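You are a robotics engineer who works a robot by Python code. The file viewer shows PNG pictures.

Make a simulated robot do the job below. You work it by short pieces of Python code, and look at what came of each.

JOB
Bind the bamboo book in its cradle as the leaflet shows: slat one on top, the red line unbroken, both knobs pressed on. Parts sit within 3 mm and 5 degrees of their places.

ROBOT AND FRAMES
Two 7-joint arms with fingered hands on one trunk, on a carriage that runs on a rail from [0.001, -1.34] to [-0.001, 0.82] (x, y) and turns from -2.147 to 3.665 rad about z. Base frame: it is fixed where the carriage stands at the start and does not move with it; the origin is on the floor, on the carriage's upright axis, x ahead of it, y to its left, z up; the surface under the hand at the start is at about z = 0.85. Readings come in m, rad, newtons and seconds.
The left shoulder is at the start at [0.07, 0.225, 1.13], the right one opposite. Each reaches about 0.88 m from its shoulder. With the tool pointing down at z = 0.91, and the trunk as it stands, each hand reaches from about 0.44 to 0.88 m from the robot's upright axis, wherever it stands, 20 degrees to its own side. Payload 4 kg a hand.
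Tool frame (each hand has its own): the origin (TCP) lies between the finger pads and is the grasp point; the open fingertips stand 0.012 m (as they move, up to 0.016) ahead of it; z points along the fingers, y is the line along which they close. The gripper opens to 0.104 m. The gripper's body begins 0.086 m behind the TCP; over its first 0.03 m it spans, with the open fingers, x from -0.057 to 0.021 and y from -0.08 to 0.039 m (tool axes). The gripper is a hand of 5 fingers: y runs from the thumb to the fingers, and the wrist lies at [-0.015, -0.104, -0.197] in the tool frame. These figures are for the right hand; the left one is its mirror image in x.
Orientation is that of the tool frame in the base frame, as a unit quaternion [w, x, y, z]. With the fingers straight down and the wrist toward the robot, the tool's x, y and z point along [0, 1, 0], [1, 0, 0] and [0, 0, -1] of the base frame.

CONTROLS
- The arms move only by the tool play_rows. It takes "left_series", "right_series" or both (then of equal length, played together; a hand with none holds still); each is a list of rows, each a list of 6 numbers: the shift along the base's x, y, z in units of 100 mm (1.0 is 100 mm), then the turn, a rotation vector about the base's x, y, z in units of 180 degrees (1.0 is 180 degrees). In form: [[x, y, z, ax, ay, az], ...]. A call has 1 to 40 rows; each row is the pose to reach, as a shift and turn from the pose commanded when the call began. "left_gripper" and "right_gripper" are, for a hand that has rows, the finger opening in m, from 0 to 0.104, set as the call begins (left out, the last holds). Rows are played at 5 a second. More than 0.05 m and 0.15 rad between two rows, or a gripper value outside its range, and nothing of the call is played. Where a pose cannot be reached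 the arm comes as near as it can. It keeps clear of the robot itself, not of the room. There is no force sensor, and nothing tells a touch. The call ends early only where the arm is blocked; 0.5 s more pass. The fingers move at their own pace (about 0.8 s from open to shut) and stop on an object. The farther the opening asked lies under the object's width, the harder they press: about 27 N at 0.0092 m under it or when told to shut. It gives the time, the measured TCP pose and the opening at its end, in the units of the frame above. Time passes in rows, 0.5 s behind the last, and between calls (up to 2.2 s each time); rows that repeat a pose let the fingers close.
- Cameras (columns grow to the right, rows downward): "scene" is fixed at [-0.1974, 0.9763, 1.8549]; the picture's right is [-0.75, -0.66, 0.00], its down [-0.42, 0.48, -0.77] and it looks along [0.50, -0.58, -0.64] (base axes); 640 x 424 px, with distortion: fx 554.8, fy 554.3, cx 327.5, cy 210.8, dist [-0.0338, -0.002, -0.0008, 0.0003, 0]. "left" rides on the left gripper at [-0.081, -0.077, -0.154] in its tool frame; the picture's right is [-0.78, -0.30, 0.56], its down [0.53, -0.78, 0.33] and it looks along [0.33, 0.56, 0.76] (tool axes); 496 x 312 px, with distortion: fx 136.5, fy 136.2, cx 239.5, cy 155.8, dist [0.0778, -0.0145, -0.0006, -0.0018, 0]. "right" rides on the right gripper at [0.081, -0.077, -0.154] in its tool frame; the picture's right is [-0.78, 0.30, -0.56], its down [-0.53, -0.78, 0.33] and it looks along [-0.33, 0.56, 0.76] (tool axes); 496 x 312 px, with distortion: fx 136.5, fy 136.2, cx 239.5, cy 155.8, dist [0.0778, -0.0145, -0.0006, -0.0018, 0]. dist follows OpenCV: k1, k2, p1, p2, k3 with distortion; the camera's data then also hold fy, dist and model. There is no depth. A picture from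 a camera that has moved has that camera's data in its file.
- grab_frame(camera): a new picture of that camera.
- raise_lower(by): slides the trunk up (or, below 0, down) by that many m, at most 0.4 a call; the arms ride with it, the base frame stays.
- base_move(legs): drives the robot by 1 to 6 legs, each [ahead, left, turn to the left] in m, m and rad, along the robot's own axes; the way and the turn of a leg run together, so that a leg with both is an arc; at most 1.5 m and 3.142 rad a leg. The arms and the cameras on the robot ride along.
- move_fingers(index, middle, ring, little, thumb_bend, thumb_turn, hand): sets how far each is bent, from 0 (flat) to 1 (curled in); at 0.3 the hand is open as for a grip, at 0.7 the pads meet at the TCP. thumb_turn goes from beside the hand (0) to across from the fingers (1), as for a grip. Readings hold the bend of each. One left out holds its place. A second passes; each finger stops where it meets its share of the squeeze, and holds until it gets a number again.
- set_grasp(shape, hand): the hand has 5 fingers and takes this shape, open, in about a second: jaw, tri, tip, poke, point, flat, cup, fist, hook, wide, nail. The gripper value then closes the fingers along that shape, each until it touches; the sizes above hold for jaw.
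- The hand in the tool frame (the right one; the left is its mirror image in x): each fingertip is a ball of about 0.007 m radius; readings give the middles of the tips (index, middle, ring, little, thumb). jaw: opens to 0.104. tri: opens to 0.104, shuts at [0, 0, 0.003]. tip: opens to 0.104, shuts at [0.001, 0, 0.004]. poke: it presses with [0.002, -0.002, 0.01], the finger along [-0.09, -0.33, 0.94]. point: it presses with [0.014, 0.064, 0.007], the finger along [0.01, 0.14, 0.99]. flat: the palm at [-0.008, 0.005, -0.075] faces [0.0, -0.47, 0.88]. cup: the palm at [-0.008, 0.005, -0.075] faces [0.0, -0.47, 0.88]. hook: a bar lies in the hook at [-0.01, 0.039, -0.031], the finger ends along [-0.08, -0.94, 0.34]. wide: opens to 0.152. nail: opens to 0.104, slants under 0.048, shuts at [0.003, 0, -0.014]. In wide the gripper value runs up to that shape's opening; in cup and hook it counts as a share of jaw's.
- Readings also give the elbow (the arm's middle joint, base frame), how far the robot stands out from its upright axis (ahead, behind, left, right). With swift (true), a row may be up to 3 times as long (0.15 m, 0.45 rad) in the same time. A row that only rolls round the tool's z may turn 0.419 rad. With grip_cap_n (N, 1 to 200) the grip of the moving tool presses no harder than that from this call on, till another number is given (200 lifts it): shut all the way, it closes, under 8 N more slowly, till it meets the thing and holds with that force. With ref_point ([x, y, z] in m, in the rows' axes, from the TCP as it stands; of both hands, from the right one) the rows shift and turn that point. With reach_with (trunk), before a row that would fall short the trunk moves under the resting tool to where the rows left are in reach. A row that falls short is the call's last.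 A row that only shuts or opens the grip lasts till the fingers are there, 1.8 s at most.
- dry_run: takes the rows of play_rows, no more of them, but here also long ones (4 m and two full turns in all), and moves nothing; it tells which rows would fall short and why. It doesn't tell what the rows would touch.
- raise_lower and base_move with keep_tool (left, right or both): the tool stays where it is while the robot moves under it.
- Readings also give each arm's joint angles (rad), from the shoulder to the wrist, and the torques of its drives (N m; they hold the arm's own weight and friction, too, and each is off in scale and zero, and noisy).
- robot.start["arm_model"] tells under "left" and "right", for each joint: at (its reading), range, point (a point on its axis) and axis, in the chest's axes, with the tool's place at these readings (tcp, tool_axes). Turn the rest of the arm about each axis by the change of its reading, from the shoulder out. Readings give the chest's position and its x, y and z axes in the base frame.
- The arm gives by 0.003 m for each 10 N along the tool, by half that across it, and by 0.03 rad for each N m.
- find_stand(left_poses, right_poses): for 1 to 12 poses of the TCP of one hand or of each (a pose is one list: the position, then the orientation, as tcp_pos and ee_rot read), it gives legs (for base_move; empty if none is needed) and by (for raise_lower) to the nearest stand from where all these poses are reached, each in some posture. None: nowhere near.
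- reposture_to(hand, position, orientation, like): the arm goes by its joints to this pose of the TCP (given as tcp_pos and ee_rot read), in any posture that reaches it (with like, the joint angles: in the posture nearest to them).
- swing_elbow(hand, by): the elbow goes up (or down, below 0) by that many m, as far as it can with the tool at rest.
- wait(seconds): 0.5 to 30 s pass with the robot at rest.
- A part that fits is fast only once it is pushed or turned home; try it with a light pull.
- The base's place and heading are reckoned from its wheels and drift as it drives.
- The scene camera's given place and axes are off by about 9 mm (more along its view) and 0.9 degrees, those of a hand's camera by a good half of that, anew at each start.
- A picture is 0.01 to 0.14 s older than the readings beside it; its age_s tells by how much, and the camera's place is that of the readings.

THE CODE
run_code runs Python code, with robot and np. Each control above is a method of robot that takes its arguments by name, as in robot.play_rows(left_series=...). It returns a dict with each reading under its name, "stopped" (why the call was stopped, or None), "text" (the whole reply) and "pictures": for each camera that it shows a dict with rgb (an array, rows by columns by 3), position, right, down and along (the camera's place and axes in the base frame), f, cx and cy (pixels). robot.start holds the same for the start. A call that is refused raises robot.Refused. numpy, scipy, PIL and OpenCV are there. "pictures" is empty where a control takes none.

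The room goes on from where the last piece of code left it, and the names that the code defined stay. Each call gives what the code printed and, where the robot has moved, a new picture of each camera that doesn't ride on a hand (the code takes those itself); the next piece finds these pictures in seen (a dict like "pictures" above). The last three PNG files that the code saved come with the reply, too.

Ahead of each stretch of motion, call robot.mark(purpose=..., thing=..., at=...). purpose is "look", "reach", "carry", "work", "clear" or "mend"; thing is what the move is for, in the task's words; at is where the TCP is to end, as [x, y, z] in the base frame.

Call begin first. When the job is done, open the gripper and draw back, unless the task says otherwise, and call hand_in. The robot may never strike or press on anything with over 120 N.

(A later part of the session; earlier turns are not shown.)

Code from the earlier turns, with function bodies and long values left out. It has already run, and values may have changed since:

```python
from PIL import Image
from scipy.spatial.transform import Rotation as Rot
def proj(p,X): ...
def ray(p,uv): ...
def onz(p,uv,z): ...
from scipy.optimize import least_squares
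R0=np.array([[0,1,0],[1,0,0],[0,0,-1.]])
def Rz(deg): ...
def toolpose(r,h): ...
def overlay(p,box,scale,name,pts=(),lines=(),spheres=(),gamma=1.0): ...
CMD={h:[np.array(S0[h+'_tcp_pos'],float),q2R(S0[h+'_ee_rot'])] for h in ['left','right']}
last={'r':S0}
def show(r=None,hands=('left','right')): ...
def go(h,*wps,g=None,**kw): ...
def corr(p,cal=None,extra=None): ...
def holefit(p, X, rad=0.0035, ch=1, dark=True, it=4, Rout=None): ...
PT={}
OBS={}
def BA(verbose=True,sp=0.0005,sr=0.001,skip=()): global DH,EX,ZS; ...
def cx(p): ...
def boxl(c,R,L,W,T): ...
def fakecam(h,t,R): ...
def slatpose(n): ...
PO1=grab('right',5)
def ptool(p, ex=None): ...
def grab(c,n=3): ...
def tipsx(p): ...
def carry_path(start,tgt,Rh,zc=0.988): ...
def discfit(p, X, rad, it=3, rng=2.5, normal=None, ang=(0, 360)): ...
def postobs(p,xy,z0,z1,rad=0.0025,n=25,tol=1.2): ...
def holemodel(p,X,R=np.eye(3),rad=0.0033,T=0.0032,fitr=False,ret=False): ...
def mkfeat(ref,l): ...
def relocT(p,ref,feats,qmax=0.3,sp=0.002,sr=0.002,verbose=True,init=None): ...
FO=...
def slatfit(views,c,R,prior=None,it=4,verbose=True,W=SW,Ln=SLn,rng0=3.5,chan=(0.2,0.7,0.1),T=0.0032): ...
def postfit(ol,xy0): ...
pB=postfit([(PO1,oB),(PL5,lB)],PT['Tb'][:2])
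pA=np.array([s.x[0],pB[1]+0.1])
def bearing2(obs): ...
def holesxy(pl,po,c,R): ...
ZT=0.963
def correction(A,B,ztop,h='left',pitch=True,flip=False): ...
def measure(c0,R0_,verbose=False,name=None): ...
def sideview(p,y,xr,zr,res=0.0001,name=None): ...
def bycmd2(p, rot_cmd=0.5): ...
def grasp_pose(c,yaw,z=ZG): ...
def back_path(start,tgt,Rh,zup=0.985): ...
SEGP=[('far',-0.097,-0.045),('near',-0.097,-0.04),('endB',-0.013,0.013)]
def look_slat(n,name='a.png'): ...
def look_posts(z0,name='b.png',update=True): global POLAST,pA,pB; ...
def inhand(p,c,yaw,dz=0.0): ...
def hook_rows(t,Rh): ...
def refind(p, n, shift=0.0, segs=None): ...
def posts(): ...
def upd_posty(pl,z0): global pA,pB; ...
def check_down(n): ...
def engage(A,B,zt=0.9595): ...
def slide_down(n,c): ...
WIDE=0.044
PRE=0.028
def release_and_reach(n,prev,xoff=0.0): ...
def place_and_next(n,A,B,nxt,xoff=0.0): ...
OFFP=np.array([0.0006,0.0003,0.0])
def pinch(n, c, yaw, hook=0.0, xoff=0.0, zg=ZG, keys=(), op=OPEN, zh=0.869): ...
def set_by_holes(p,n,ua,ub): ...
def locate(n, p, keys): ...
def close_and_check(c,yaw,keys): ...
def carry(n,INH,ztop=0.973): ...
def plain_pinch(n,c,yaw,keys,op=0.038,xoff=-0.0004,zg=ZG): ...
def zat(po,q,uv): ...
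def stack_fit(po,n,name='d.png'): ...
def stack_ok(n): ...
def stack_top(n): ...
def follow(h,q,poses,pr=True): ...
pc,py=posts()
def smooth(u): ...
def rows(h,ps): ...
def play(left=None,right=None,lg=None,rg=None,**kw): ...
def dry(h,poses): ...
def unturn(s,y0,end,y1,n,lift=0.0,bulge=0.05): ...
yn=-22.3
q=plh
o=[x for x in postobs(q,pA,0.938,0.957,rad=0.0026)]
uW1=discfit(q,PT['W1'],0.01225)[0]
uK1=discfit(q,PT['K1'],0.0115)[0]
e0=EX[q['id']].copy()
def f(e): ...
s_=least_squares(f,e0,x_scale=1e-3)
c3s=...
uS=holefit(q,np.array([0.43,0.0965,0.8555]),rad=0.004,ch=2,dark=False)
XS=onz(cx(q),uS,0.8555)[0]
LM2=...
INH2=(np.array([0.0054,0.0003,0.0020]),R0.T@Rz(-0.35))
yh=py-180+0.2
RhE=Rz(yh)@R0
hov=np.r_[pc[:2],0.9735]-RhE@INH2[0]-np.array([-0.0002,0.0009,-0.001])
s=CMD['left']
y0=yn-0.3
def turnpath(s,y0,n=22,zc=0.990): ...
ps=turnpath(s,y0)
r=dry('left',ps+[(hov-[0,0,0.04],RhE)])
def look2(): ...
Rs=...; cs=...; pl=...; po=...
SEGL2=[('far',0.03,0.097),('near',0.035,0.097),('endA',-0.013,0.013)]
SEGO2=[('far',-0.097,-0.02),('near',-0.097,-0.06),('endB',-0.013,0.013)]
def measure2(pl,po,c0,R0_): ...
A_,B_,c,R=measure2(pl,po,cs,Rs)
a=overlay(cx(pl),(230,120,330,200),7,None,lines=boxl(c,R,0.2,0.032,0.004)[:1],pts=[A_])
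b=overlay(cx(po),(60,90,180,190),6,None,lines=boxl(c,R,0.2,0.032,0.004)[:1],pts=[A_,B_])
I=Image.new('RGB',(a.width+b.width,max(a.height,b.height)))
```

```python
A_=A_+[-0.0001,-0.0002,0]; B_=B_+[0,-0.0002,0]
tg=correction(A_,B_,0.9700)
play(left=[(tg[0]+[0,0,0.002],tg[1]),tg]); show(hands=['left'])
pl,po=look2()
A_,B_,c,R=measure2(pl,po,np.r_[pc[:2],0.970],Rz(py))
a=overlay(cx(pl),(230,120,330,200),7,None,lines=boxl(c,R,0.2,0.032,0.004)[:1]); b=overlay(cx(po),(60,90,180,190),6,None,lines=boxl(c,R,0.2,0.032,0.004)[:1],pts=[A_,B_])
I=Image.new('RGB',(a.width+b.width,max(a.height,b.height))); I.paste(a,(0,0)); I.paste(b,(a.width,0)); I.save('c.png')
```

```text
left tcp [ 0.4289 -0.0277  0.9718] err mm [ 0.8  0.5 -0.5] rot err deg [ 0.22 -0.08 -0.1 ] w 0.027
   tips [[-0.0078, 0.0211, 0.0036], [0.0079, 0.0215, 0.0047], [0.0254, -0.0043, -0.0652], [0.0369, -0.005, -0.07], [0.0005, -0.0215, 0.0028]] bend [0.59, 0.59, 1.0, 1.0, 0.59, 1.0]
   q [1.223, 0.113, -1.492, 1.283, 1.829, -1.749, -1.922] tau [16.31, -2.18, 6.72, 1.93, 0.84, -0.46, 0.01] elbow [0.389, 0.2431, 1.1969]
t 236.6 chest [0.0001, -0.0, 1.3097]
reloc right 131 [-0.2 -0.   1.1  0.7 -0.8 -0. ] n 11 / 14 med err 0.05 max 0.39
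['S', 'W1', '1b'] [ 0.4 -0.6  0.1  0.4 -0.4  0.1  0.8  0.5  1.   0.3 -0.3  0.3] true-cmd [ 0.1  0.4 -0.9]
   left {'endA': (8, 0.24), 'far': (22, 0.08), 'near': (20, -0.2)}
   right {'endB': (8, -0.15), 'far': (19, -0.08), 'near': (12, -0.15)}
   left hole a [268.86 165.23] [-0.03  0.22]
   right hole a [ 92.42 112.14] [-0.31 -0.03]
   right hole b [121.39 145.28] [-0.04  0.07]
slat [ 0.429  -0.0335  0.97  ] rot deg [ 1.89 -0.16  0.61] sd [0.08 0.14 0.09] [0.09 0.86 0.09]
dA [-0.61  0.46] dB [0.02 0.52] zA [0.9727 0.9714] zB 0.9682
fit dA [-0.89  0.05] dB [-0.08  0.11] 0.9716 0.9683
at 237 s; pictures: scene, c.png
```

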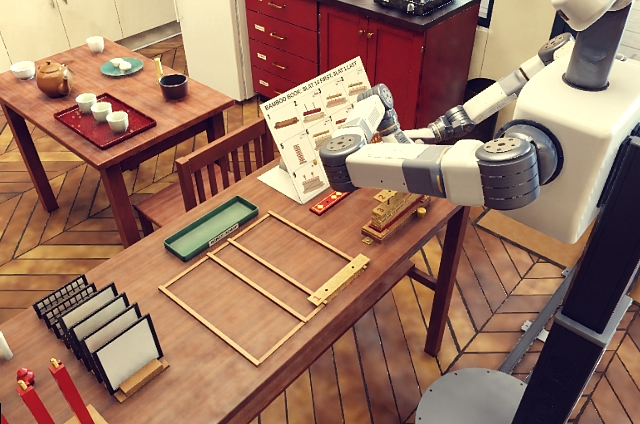

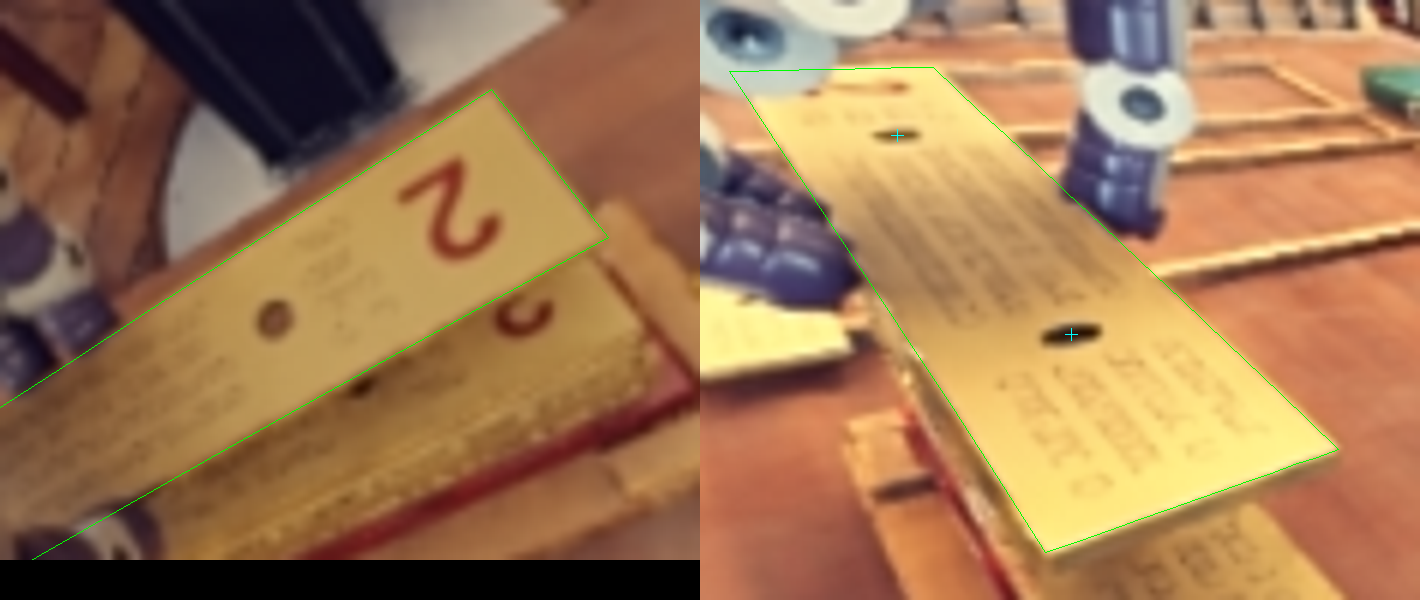

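```python
A2=A_+[-0.0001,-0.0002,0]; B2=B_+[0,-0.0002,0]
tg=correction(A2,B2,0.9690); e=correction(A2,B2,0.9595)
play(left=[tg,((tg[0]+e[0])/2+[0,0,0.001],tg[1]),(e[0]+[0,0,0.002],e[1]),e]); show(hands=['left'])
pl,po=look2()
c,R=slatfit([(pl,SEGL2,''),(po,SEGO2+[('endA',-0.012,0.012)],'')],np.r_[pc[:2],0.9595],Rz(py),it=4,verbose=True)
A=c+R@[0,0.05,0]; B=c+R@[0,-0.05,0]; print('dA',((A[:2]-pA)*1000).round(2),'dB',((B[:2]-pB)*1000).round(2),'z',A[2].round(4),B[2].round(4))
a=overlay(cx(pl),(230,120,330,200),7,None,lines=boxl(c,R,0.2,0.032,0.004)[:1]); b=overlay(cx(po),(60,95,190,205),5,None,lines=boxl(c,R,0.2,0.032,0.004)[:1])
I=Image.new('RGB',(a.width+b.width,max(a.height,b.height))); I.paste(a,(0,0)); I.paste(b,(a.width,0)); I.save('c.png')
```

```text
left tcp [ 0.4296 -0.0266  0.9621] err mm [1.2 1.8 0.2] rot err deg [0.15 0.07 0.31] w 0.027
   tips [[-0.0093, 0.0195, 0.0042], [0.0079, 0.0215, 0.0047], [0.0236, -0.0046, -0.0648], [0.0369, -0.005, -0.07], [0.0005, -0.0215, 0.0028]] bend [0.59, 0.6, 1.0, 1.0, 0.59, 1.0]
   q [1.201, 0.129, -1.485, 1.281, 1.819, -1.726, -1.96] tau [16.61, -1.8, 6.72, 2.33, 0.8, -0.41, 0.03] elbow [0.3848, 0.2491, 1.1902]
t 237.9 chest [-0.0, 0.0001, 1.3097]
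reloc right 133 [-0.6 -1.   0.8  0.5 -0.5  0. ] n 10 / 14 med err 0.02 max 0.14
['S', 'W1', '1b'] [-0.  -1.1  0.3  0.9 -0.3  0.3  1.3  0.8  1.7  0.1 -0.3  0.1] true-cmd [ 0.5  0.6 -0.6]
   left {'endA': (8, 0.08), 'far': (22, -0.09), 'near': (20, -0.09)}
   right {'endA': (5, -0.08), 'endB': (8, -0.0), 'far': (25, 0.01), 'near': (12, -0.01)}
slat [ 0.4299 -0.0336  0.9608] rot deg [-1.87  0.73  0.31] sd [0.13 0.28 0.28] [0.16 0.82 0.11]
dA [ 0.28 -0.06] dB [ 0.6 -0. ] z 0.9591 0.9624
at 238 s; pictures: scene, c.png
```

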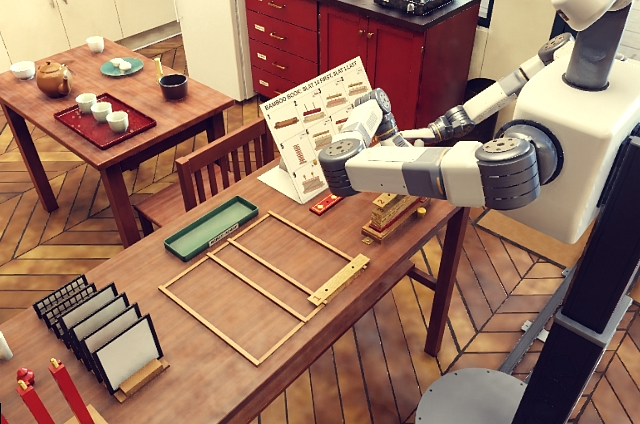

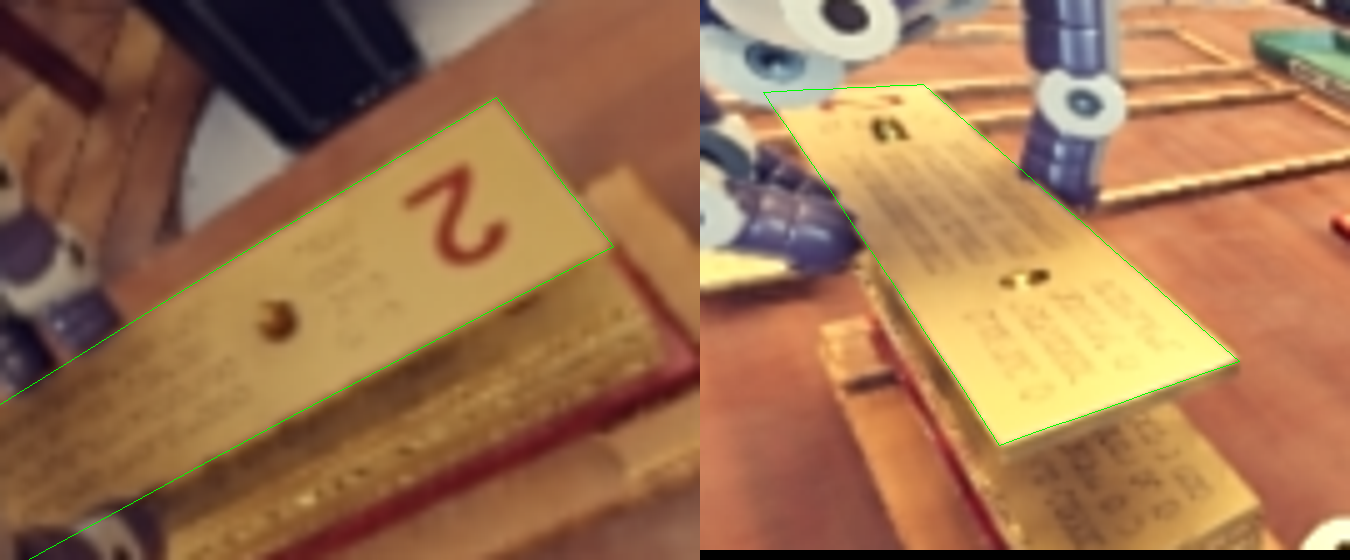

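```python
e=correction(A+[0,0,0],B,stack_top(2)+0.0012)
s=CMD['left']; print(e[0]-s[0],np.degrees(Rot.from_matrix(e[1]@R0.T@Rz(180)).as_rotvec()))
go('left',(np.r_[e[0][:2],s[0][2]-0.008],e[1]),e,step=0.012,blend=0.003); show(hands=['left'])
pl,po=look2()
c,R=slatfit([(pl,SEGL2,''),(po,SEGO2+[('endA',-0.012,0.012)],'')],np.r_[pc[:2],stack_top(2)+0.001],Rz(py),it=4,verbose=True)
a=overlay(cx(pl),(230,120,330,200),7,None,lines=boxl(c,R,0.2,0.032,0.004)[:1]); b=overlay(cx(po),(60,105,200,235),5,None,lines=boxl(c,R,0.2,0.032,0.004)[:1])
I=Image.new('RGB',(a.width+b.width,max(a.height,b.height))); I.paste(a,(0,0)); I.paste(b,(a.width,0)); I.save('c.png')
```

```text
[-0.00042382 -0.00000211 -0.02691155] [-0.14808228  0.01062515  0.4793533 ]
left tcp [ 0.4286 -0.0277  0.936 ] err mm [0.6 0.7 1. ] rot err deg [-0.09 -0.09  0.17] w 0.0255
   tips [[-0.01, 0.0207, 0.004], [0.0088, 0.0209, 0.0037], [0.0236, -0.0046, -0.0648], [0.0366, -0.0057, -0.07], [0.0005, -0.0215, 0.0028]] bend [0.59, 0.59, 1.0, 1.0, 0.6, 1.0]
   q [1.168, 0.098, -1.515, 1.222, 1.778, -1.717, -1.986] tau [16.19, -1.54, 6.02, 2.35, 0.61, -0.3, 0.08] elbow [0.3842, 0.2361, 1.1779]
t 239.2 chest [-0.0003, 0.0001, 1.3097]
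reloc right 135 [-0.5  0.7  0.2  0.9 -0.5 -0. ] n 11 / 14 med err 0.06 max 0.27
['S', 'W1', '1b'] [ 1.2 -0.5 -0.3  0.5 -1.  -0.   1.7  1.2  1.5  0.3 -0.5  0.3] true-cmd [ 0.1  0.5 -0.7]
   left {'endA': (7, -0.18), 'far': (22, 0.01), 'near': (18, -0.11)}
   right {'endA': (5, 0.36), 'endB': (8, -0.07), 'far': (23, -0.07), 'near': (12, 0.05)}
slat [ 0.4287 -0.0337  0.9323] rot deg [-0.18  0.03  1.05] sd [0.15 0.31 0.38] [0.22 0.98 0.13]
at 239 s; pictures: scene, c.png
```

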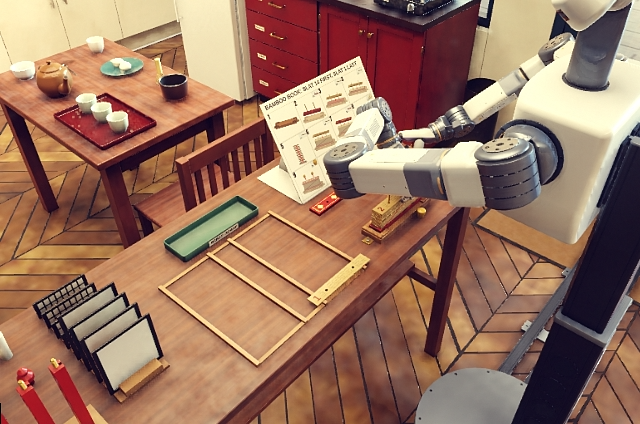

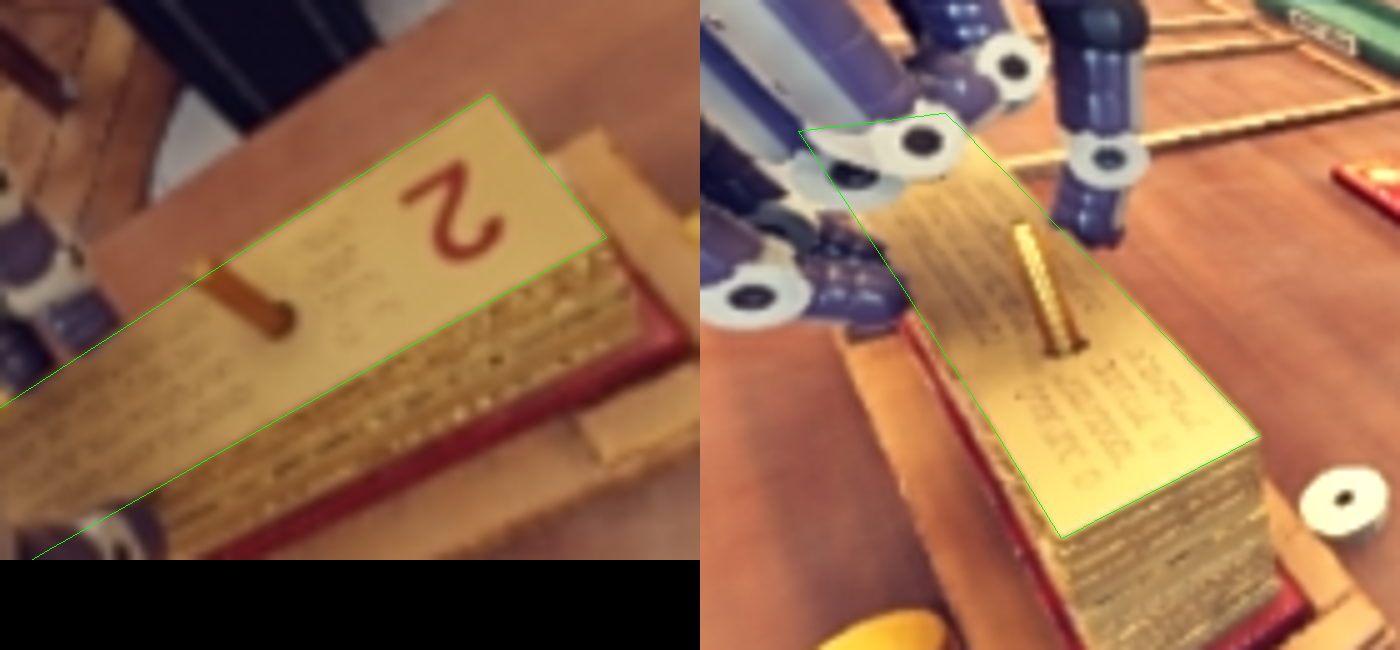

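```python
c1_,y1_=slatpose(1); t1,Rh1=grasp_pose(c1_,y1_); t1=t1+Rh1@np.array([0.005,0,0]); s=CMD['left']
def bez(P0,P1,P2,P3,u): return (1-u)**3*P0+3*u*(1-u)**2*P1+3*u*u*(1-u)*P2+u**3*P3
y0=-179.5; n=23
up=[(s[0]+[0,0,0.012],s[1]),(s[0]+[0,0,0.032],s[1]),(s[0]+[0.001,0.002,0.048],Rz(y0+2)@R0)]
v=np.ones(n); v[-1]=0.3; v[-2]=0.6; v[-3]=0.85; us=np.cumsum(v)/v.sum()
w=np.ones(n); w[0]=0.8; w[-1]=0.2; w[-2]=0.55; w[-3]=0.85; ws=np.cumsum(w)/w.sum()
P0=up[-1][0]; P3=t1+[0,0,PRE]
ps=up+[(bez(P0,P0+[0.04,0.10,0.035],P3+[0.05,0.0,0.085],P3,u),Rz(y0+2+(y1_-y0-2)*a)@R0) for u,a in zip(us,ws)]
print(max(np.linalg.norm(a[0]-b[0]) for a,b in zip(ps,ps[1:])),max(Rot.from_matrix(a[1]@b[1].T).magnitude() for a,b in zip(ps,ps[1:])))
o=follow('left',np.array(last['r']['left_joint angles']),ps[::2])
r=dry('left',ps+[(t1,Rh1)])
```

```text
0.020000000000000018 0.1451371906678032
[ 0.428 -0.028  0.947] -180 [ 1.33  0.1  -1.73  1.25  1.99 -1.59 -2.01] 0.0 0.42
[ 0.429 -0.026  0.983] -178 [ 1.4   0.13 -1.72  1.31  2.06 -1.59 -1.95] 0.0 0.41
[0.438 0.003 0.991] -163 [ 1.36  0.28 -1.63  1.41  2.03 -1.52 -1.76] 0.0 0.49
[0.444 0.035 0.995] -146 [ 1.3   0.45 -1.53  1.53  1.98 -1.43 -1.53] 0.0 0.57
[0.447 0.068 0.996] -129 [ 1.21  0.61 -1.42  1.65  1.9  -1.34 -1.32] 0.0 0.67
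[0.448 0.102 0.993] -113 [ 1.1   0.76 -1.31  1.77  1.8  -1.24 -1.1 ] 0.0 0.74
[0.445 0.135 0.987] -96 [ 0.97  0.9  -1.19  1.89  1.68 -1.13 -0.87] 0.0 0.63
[0.44  0.166 0.978] -79 [ 0.83  1.02 -1.09  1.99  1.52 -1.01 -0.61] 0.0 0.52
[0.434 0.194 0.966] -63 [ 0.68  1.13 -1.01  2.09  1.32 -0.88 -0.29] 0.0 0.42
[0.425 0.217 0.951] -46 [ 0.52  1.2  -0.94  2.17  1.02 -0.81  0.11] 0.0 0.34
[0.414 0.235 0.934] -29 [ 0.37  1.23 -0.89  2.24  0.68 -0.83  0.56] 0.0 0.27
[0.402 0.246 0.914] -13 [ 0.29  1.21 -0.92  2.28  0.37 -0.96  0.99] 0.0 0.23
[0.392 0.25  0.898] -1 [ 0.25  1.16 -0.96  2.29  0.2  -1.1   1.23] 0.0 0.22
every row is in reach
left fingertips at the last pose, as now bent (base frame): [[0.412, 0.241, 0.862], [0.412, 0.259, 0.862], [0.386, 0.275, 0.93], [0.385, 0.287, 0.935], [0.369, 0.25, 0.863]]
at 239 s; pictures: scene
```

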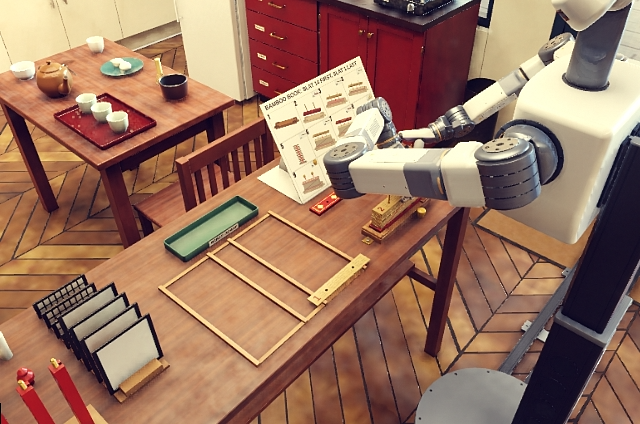

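```python
robot.mark(purpose='clear',thing='slat 2',at=(np.r_[s[0][:2],0.985]).round(3).tolist())
play(lg=WIDE)
robot.mark(purpose='reach',thing='slat 1',at=t1.round(3).tolist())
play(left=ps); show(hands=['left'])
c,yaw,p=look_slat(1); po=look_posts(stack_top(2),None); stack_fit(po,2)
```

```text
left tcp [0.3908 0.2501 0.893 ] err mm [ 0.4  0.5 -1.2] rot err deg [-0.08 -0.08  0.03] w 0.0425
   tips [[-0.0088, 0.0292, 0.0039], [0.0091, 0.029, 0.0041], [0.0253, -0.0069, -0.0556], [0.0368, -0.008, -0.0618], [-0.0003, -0.031, 0.0044]] bend [0.53, 0.53, 0.95, 0.96, 0.55, 1.0]
   q [0.487, 1.192, -1.246, 2.281, 0.162, -1.1, 1.384] tau [6.35, 7.66, 5.45, 3.88, -0.42, -0.06, 0.05] elbow [0.1416, 0.5348, 1.1883]
t 246.4 chest [-0.0008, 0.0001, 1.3121]
slat 1 seen - known mm [2.5 0.4 0. ] yaw -0.02 0.46
reloc right 137 [-0.7 -0.7  0.8  0.4 -0.5  0. ] n 13 / 14 med err 0.04 max 1.44
posts moved [(np.float64(0.03), 21), (np.float64(0.06), 25)] [0.4294 0.0164] [ 0.4297 -0.0836]
top slat 2 ends at z [np.float64(0.932), np.float64(0.9332)] expected 0.9325
at 246 s; pictures: scene, a.png, d.png
```

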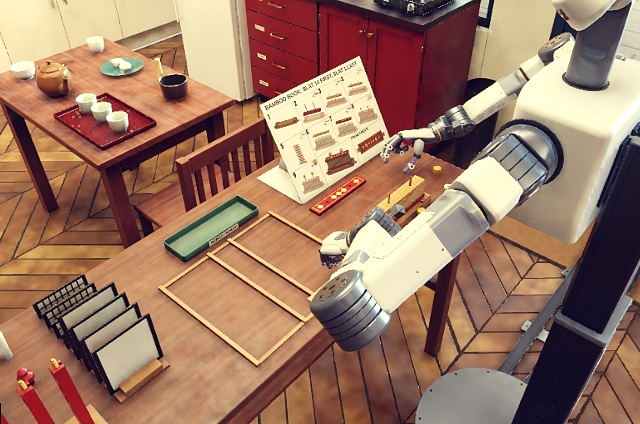

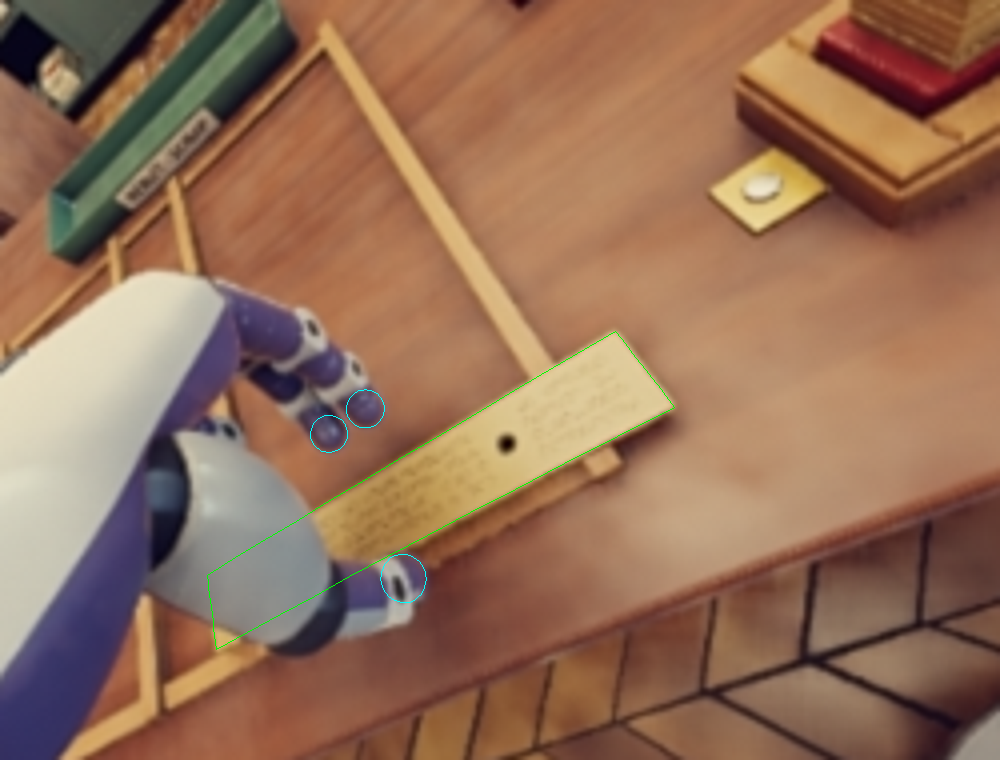

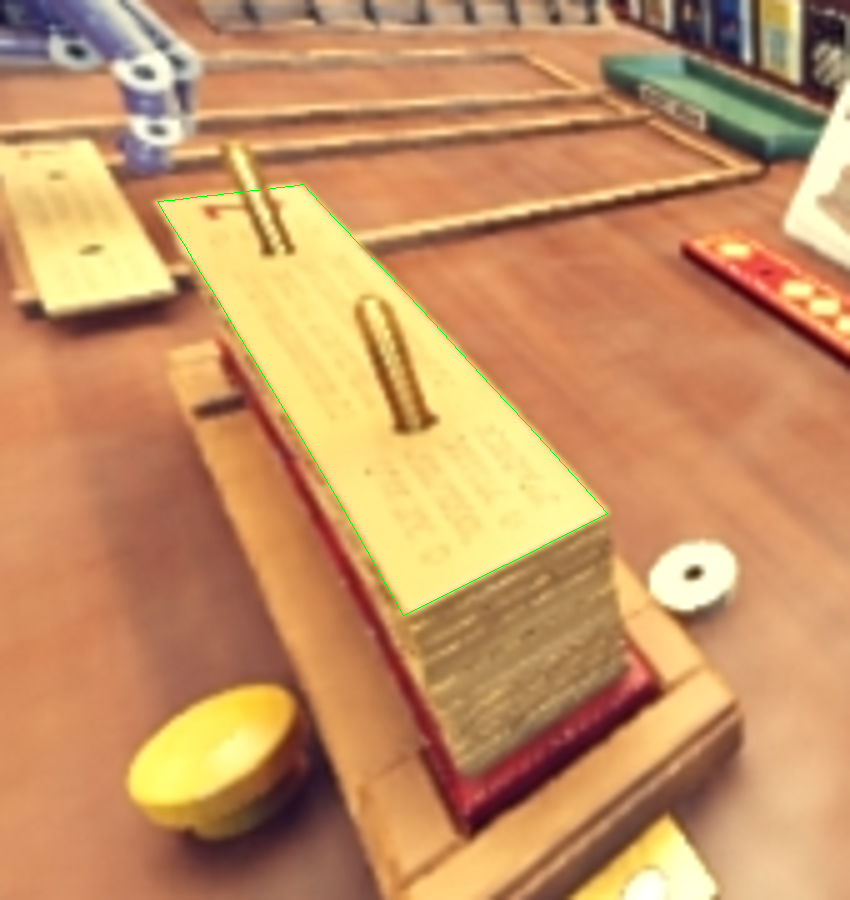

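```python
cS=c.copy(); t1,Rh1=grasp_pose(cS,0.0,0.8658); t1=t1+Rh1@np.array([0.005,-0.0005,0])
go('left',(t1,Rh1),step=0.012,g=0.039); show(hands=['left'])
tt,_=toolpose(last['r'],'left')
if tt[2]<0.8658+0.003:
    play(lg=0.0255); show(hands=['left'])
    p2=grab('left',4); bycmd2(p2)
    c1,R1=slatfit([(p2,SEGP+[('far',-0.04,-0.025),('near',0.088,0.098)],'b')],cS,Rz(0.2),prior=(cS,Rz(0.2),np.array([.01,.01,.0002,.002,.002,.1])),verbose=True)
    t,Rt=ptool(p2); INH=(Rt.T@(c1-t),Rt.T@R1); print('in hand',(INH[0]*1000).round(1),np.degrees(Rot.from_matrix(R0@INH[1]).as_rotvec()).round(2))
    overlay(cx(p2),(180,120,350,250),6,'b.png',spheres=[(x,0.007) for x in tipsx(p2)[[0,1,4]]],lines=boxl(c1,R1,0.2,0.032,0.004)[:1])
    uS=holefit(p2,LM2['S'],rad=0.004,ch=2,dark=False); print('stud',((onz(cx(p2),uS,0.8555)[0]-LM2['S'])*1000).round(1), 'slat',((c1-c1_)*1000).round(1))
```

```text
left tcp [0.3932 0.2513 0.8635] err mm [ 0.9  1.3 -2.3] rot err deg [-0.16  0.16  0.08] w 0.0397
   tips [[-0.0092, 0.0258, 0.0033], [0.0091, 0.0279, 0.0048], [0.0256, -0.0076, -0.0555], [0.0368, -0.008, -0.0618], [-0.0004, -0.0277, 0.0026]] bend [0.55, 0.55, 0.95, 0.96, 0.54, 1.0]
   q [0.45, 1.154, -1.26, 2.204, 0.106, -1.045, 1.393] tau [6.17, 8.68, 5.07, 4.22, -0.59, 0.07, 0.02] elbow [0.1419, 0.5274, 1.1762]
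t 247.5 chest [-0.0007, 0.0001, 1.3121]
left tcp [0.3923 0.2495 0.8655] err mm [-0.  -0.5 -0.3] rot err deg [-0.16  0.16  0.08] w 0.0264
   tips [[-0.0093, 0.019, 0.0037], [0.0079, 0.0205, 0.0044], [0.0258, -0.0067, -0.0587], [0.0363, -0.0082, -0.0658], [-0.0002, -0.0222, 0.0032]] bend [0.6, 0.6, 0.98, 0.99, 0.58, 1.0]
   q [0.45, 1.155, -1.26, 2.206, 0.108, -1.047, 1.393] tau [6.79, 8.32, 5.03, 4.01, -0.5, -0.07, -0.02] elbow [0.1419, 0.5274, 1.1762]
t 248.8 chest [-0.001, -0.0, 1.3121]
   left {'endB': (8, -0.35), 'far': (22, -0.2), 'near': (23, -0.4)}
   left hole b [268.7  165.81] [0.12 0.04]
slat [0.3921 0.2568 0.8634] rot deg [-0.04 -0.02  0.  ] sd [0.26 0.18 0.24] [0.12 0.12 0.23]
in hand [ 6.4 -0.7  1.8] [-0.05 -0.   -0.02]
stud [1.7 0.2 0. ] slat [2.  0.7 0.1]
at 249 s; pictures: scene, b.png
```

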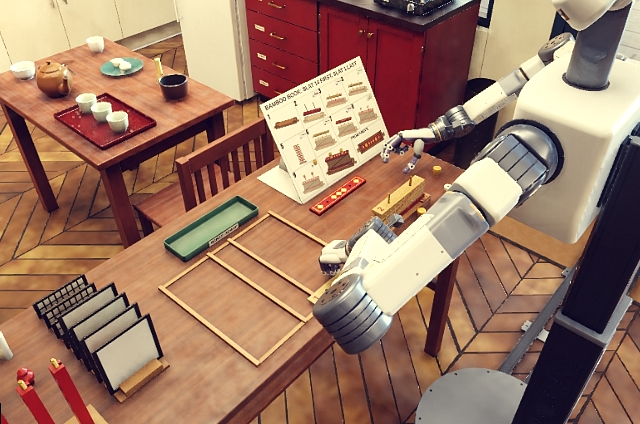

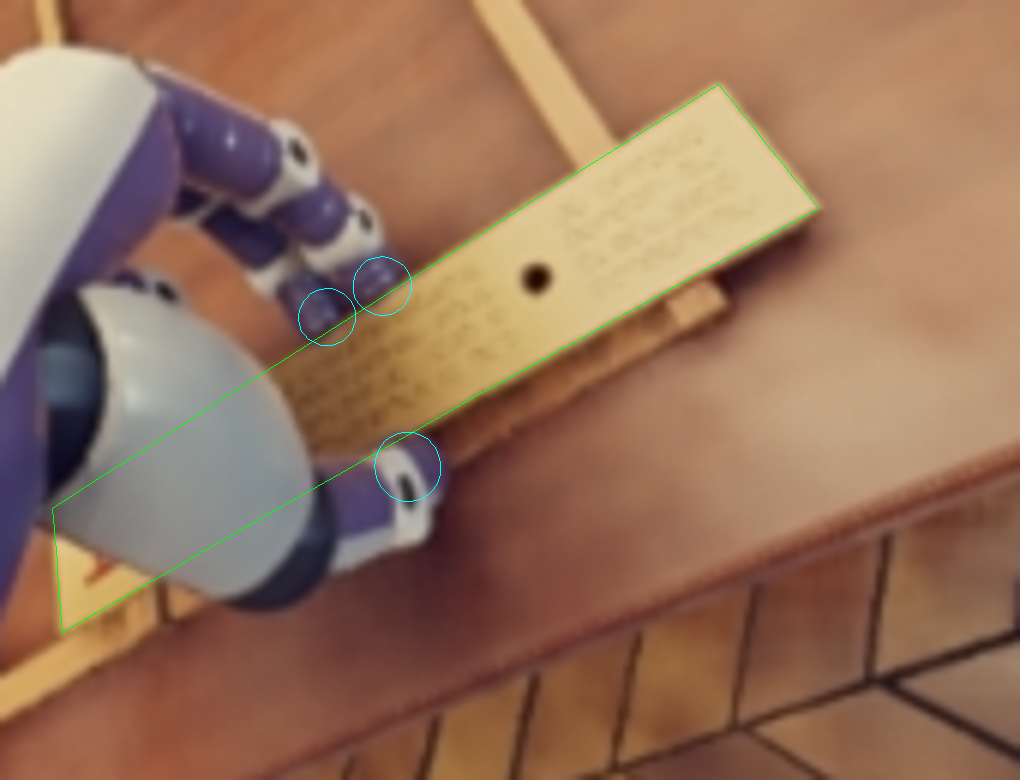

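```python
pc,py=posts(); yh=py-np.degrees(Rot.from_matrix(R0@INH[1]).as_rotvec()[2]); Rh=Rz(yh)@R0
INH=(np.array([0.0064,-0.0002,0.0018]),INH[1])
tgt=np.r_[pc[:2],0.973]-Rh@INH[0]-OFFP
s=CMD['left']; ps=carry_path(s,tgt,Rh)
r=dry('left',ps)
robot.mark(purpose='carry',thing='slat 1 onto the posts',at=np.r_[tgt[:2],stack_top(1)+0.003].round(3).tolist())
play(left=ps[:2]); show(hands=['left'])
p3=grab('left',3); bycmd2(p3); t,Rt=ptool(p3)
c3,R3=slatfit([(p3,SEGP+[('far',-0.04,-0.025),('near',0.088,0.098)],'b')],t+Rt@INH[0],Rt@INH[1],prior=(t+Rt@INH[0],Rt@INH[1],np.array([.01,.01,.001,.05,.02,.1])),verbose=True)
I3=Rt.T@(c3-t); a3=np.degrees(Rot.from_matrix(R0@Rt.T@R3).as_rotvec()); print('in hand',(I3*1000).round(1),a3.round(2))
overlay(cx(p3),(180,120,350,250),5,'b.png',lines=boxl(t+Rt@INH[0],Rt@INH[1],0.2,0.032,0.004)[:1])
if np.abs(I3-INH[0]).max()<0.0015 and np.abs(a3).max()<3 and 'every row' in r['text']:
    play(left=ps[2:]); show(hands=['left'])
    A_,B_,c,R,pl,po=measure(np.r_[pc[:2],0.974],Rz(py),True,'a.png')
```

```text
every row is in reach
left fingertips at the last pose, as now bent (base frame): [[0.449, -0.049, 0.97], [0.45, -0.032, 0.97], [0.423, -0.015, 1.033], [0.422, -0.004, 1.04], [0.407, -0.04, 0.971]]
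left tcp [0.3939 0.2501 0.884 ] err mm [ 1.6  0.1 -1.8] rot err deg [-0.16  0.16  0.08] w 0.0277
   tips [[-0.0085, 0.02, 0.0044], [0.0079, 0.0205, 0.0044], [0.0243, -0.0063, -0.0635], [0.0363, -0.0063, -0.0692], [0.0001, -0.0238, 0.0031]] bend [0.6, 0.6, 1.0, 1.0, 0.58, 1.0]
   q [0.473, 1.178, -1.241, 2.253, 0.152, -1.077, 1.374] tau [6.85, 8.05, 5.49, 3.97, -0.5, 0.07, 0.02] elbow [0.1465, 0.5327, 1.1822]
t 249.7 chest [-0.0008, 0.0001, 1.3121]
   left {'endB': (8, 0.08), 'far': (22, -0.09), 'near': (23, -0.21)}
   left hole b [269.16 166.42] [0.02 0.11]
slat [0.3908 0.2565 0.8834] rot deg [-0.84 -1.74 -0.24] sd [0.46 0.18 0.97] [1.11 1.38 0.48]
in hand [ 6.1 -2.   1.5] [-0.84 -1.79 -0.23]
at 250 s; pictures: scene, b.png
```

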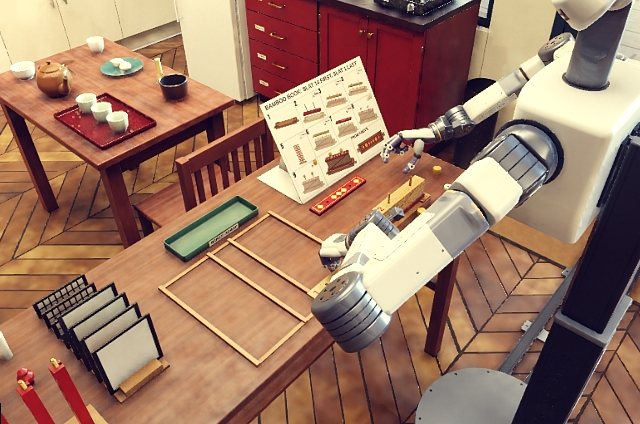

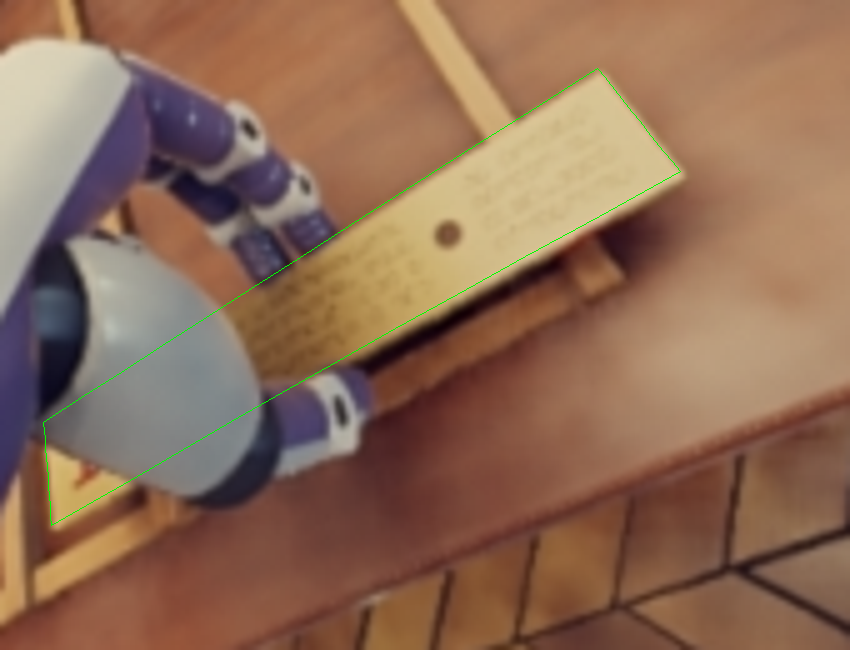

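```python
INH=(np.array([0.0061,-0.0017,0.0018]),INH[1])
tgt2=np.r_[pc[:2],0.973]-Rh@INH[0]-OFFP; dd=tgt2-tgt
ps2=[(p_+dd*min(1,(i+1)/6),R_) for i,(p_,R_) in enumerate(ps[2:])]
play(left=ps2); show(hands=['left'])
A_,B_,c,R,pl,po=measure(np.r_[pc[:2],0.974],Rz(py),True,'a.png')
```

```text
left tcp [ 0.4312 -0.0395  0.9745] err mm [ 0.6  0.5 -0.3] rot err deg [-0.16  0.16 -0.1 ] w 0.027
   tips [[-0.0088, 0.0193, 0.0042], [0.0079, 0.0205, 0.0044], [0.0252, -0.005, -0.0641], [0.0363, -0.0063, -0.0692], [-0.0003, -0.0229, 0.0026]] bend [0.6, 0.6, 1.0, 1.0, 0.58, 1.0]
   q [0.834, 0.234, -1.346, 2.021, 0.246, -1.827, 1.408] tau [12.36, -2.18, 5.82, 4.14, -0.62, 0.02, 0.03] elbow [0.3225, 0.2873, 1.0862]
t 253.0 chest [0.001, 0.0005, 1.3103]
reloc left 140 [0.3 1.  2.2 1.8 1.7 1.7] n 11 / 11 med err 0.04 max 0.4
reloc right 141 [ 0.   0.3  1.   0.7 -0.8 -0.2] n 14 / 14 med err 0.05 max 0.55
   left {'endA': (5, 0.29), 'endB': (8, 0.02), 'far': (20, 0.51), 'near': (33, -0.31)}
   right {'endB': (8, 0.02), 'far': (22, -0.19), 'near': (20, 0.05)}
   right hole a [ 94.59 112.38] [0.01 0.01]
   right hole b [121.29 139.2 ] [-0.34  0.45]
slat [ 0.4304 -0.0334  0.9726] rot deg [-1.61 -1.07  0.16] sd [0.07 0.25 0.14] [0.1  0.85 0.07]
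dA [0.96 0.41] dB [1.29 0.47] zA 0.9711 zB [0.9717 0.9742] roll -1.1
at 253 s; pictures: scene, a.png
```

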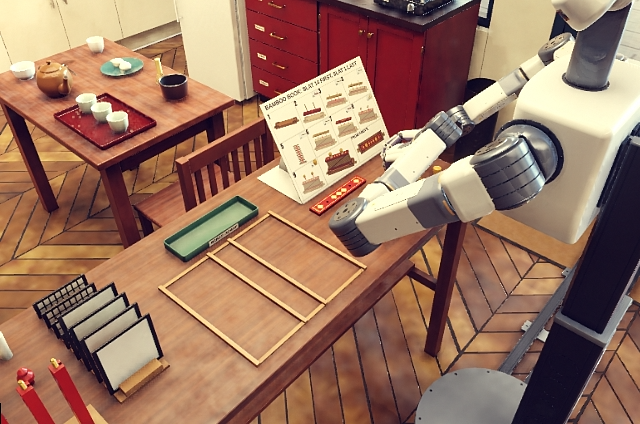

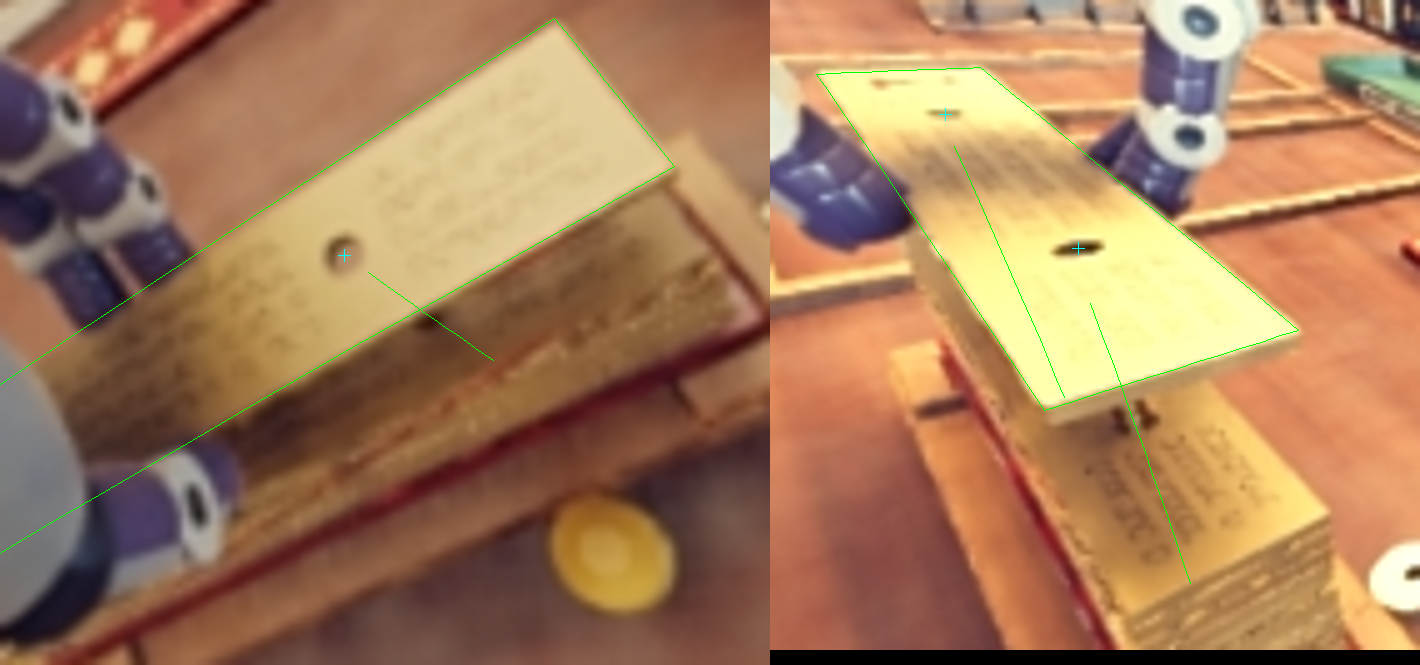

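```python
ok,c,R,pl,po=engage(A_,B_)
if ok: slide_down(1,c)
show(hands=['left'])
```

```text
engaged dA [-0.72 -0.16] dB [-0.42 -0.15] z 0.9579 0.958
down: err [ 0.8  0.4 -1.1] [-0.01 -0.    0.01] [11.82, -2.19, 5.51, 4.39, -0.67, -0.02, 0.05]
left tcp [ 0.4316 -0.0399  0.9403] err mm [ 0.8  0.4 -1.1] rot err deg [-0.01 -0.    0.01] w 0.0265
   tips [[-0.0088, 0.0193, 0.0042], [0.0084, 0.0196, 0.0038], [0.0247, -0.006, -0.0621], [0.0371, -0.0069, -0.0667], [0.0007, -0.0244, 0.0021]] bend [0.6, 0.6, 0.99, 1.0, 0.58, 1.0]
   q [0.812, 0.232, -1.408, 1.957, 0.202, -1.773, 1.428] tau [11.82, -2.19, 5.51, 4.39, -0.67, -0.02, 0.05] elbow [0.3158, 0.2855, 1.0823]
t 255.4 chest [-0.0004, 0.0001, 1.3097]
at 255 s; pictures: scene, c.png
```

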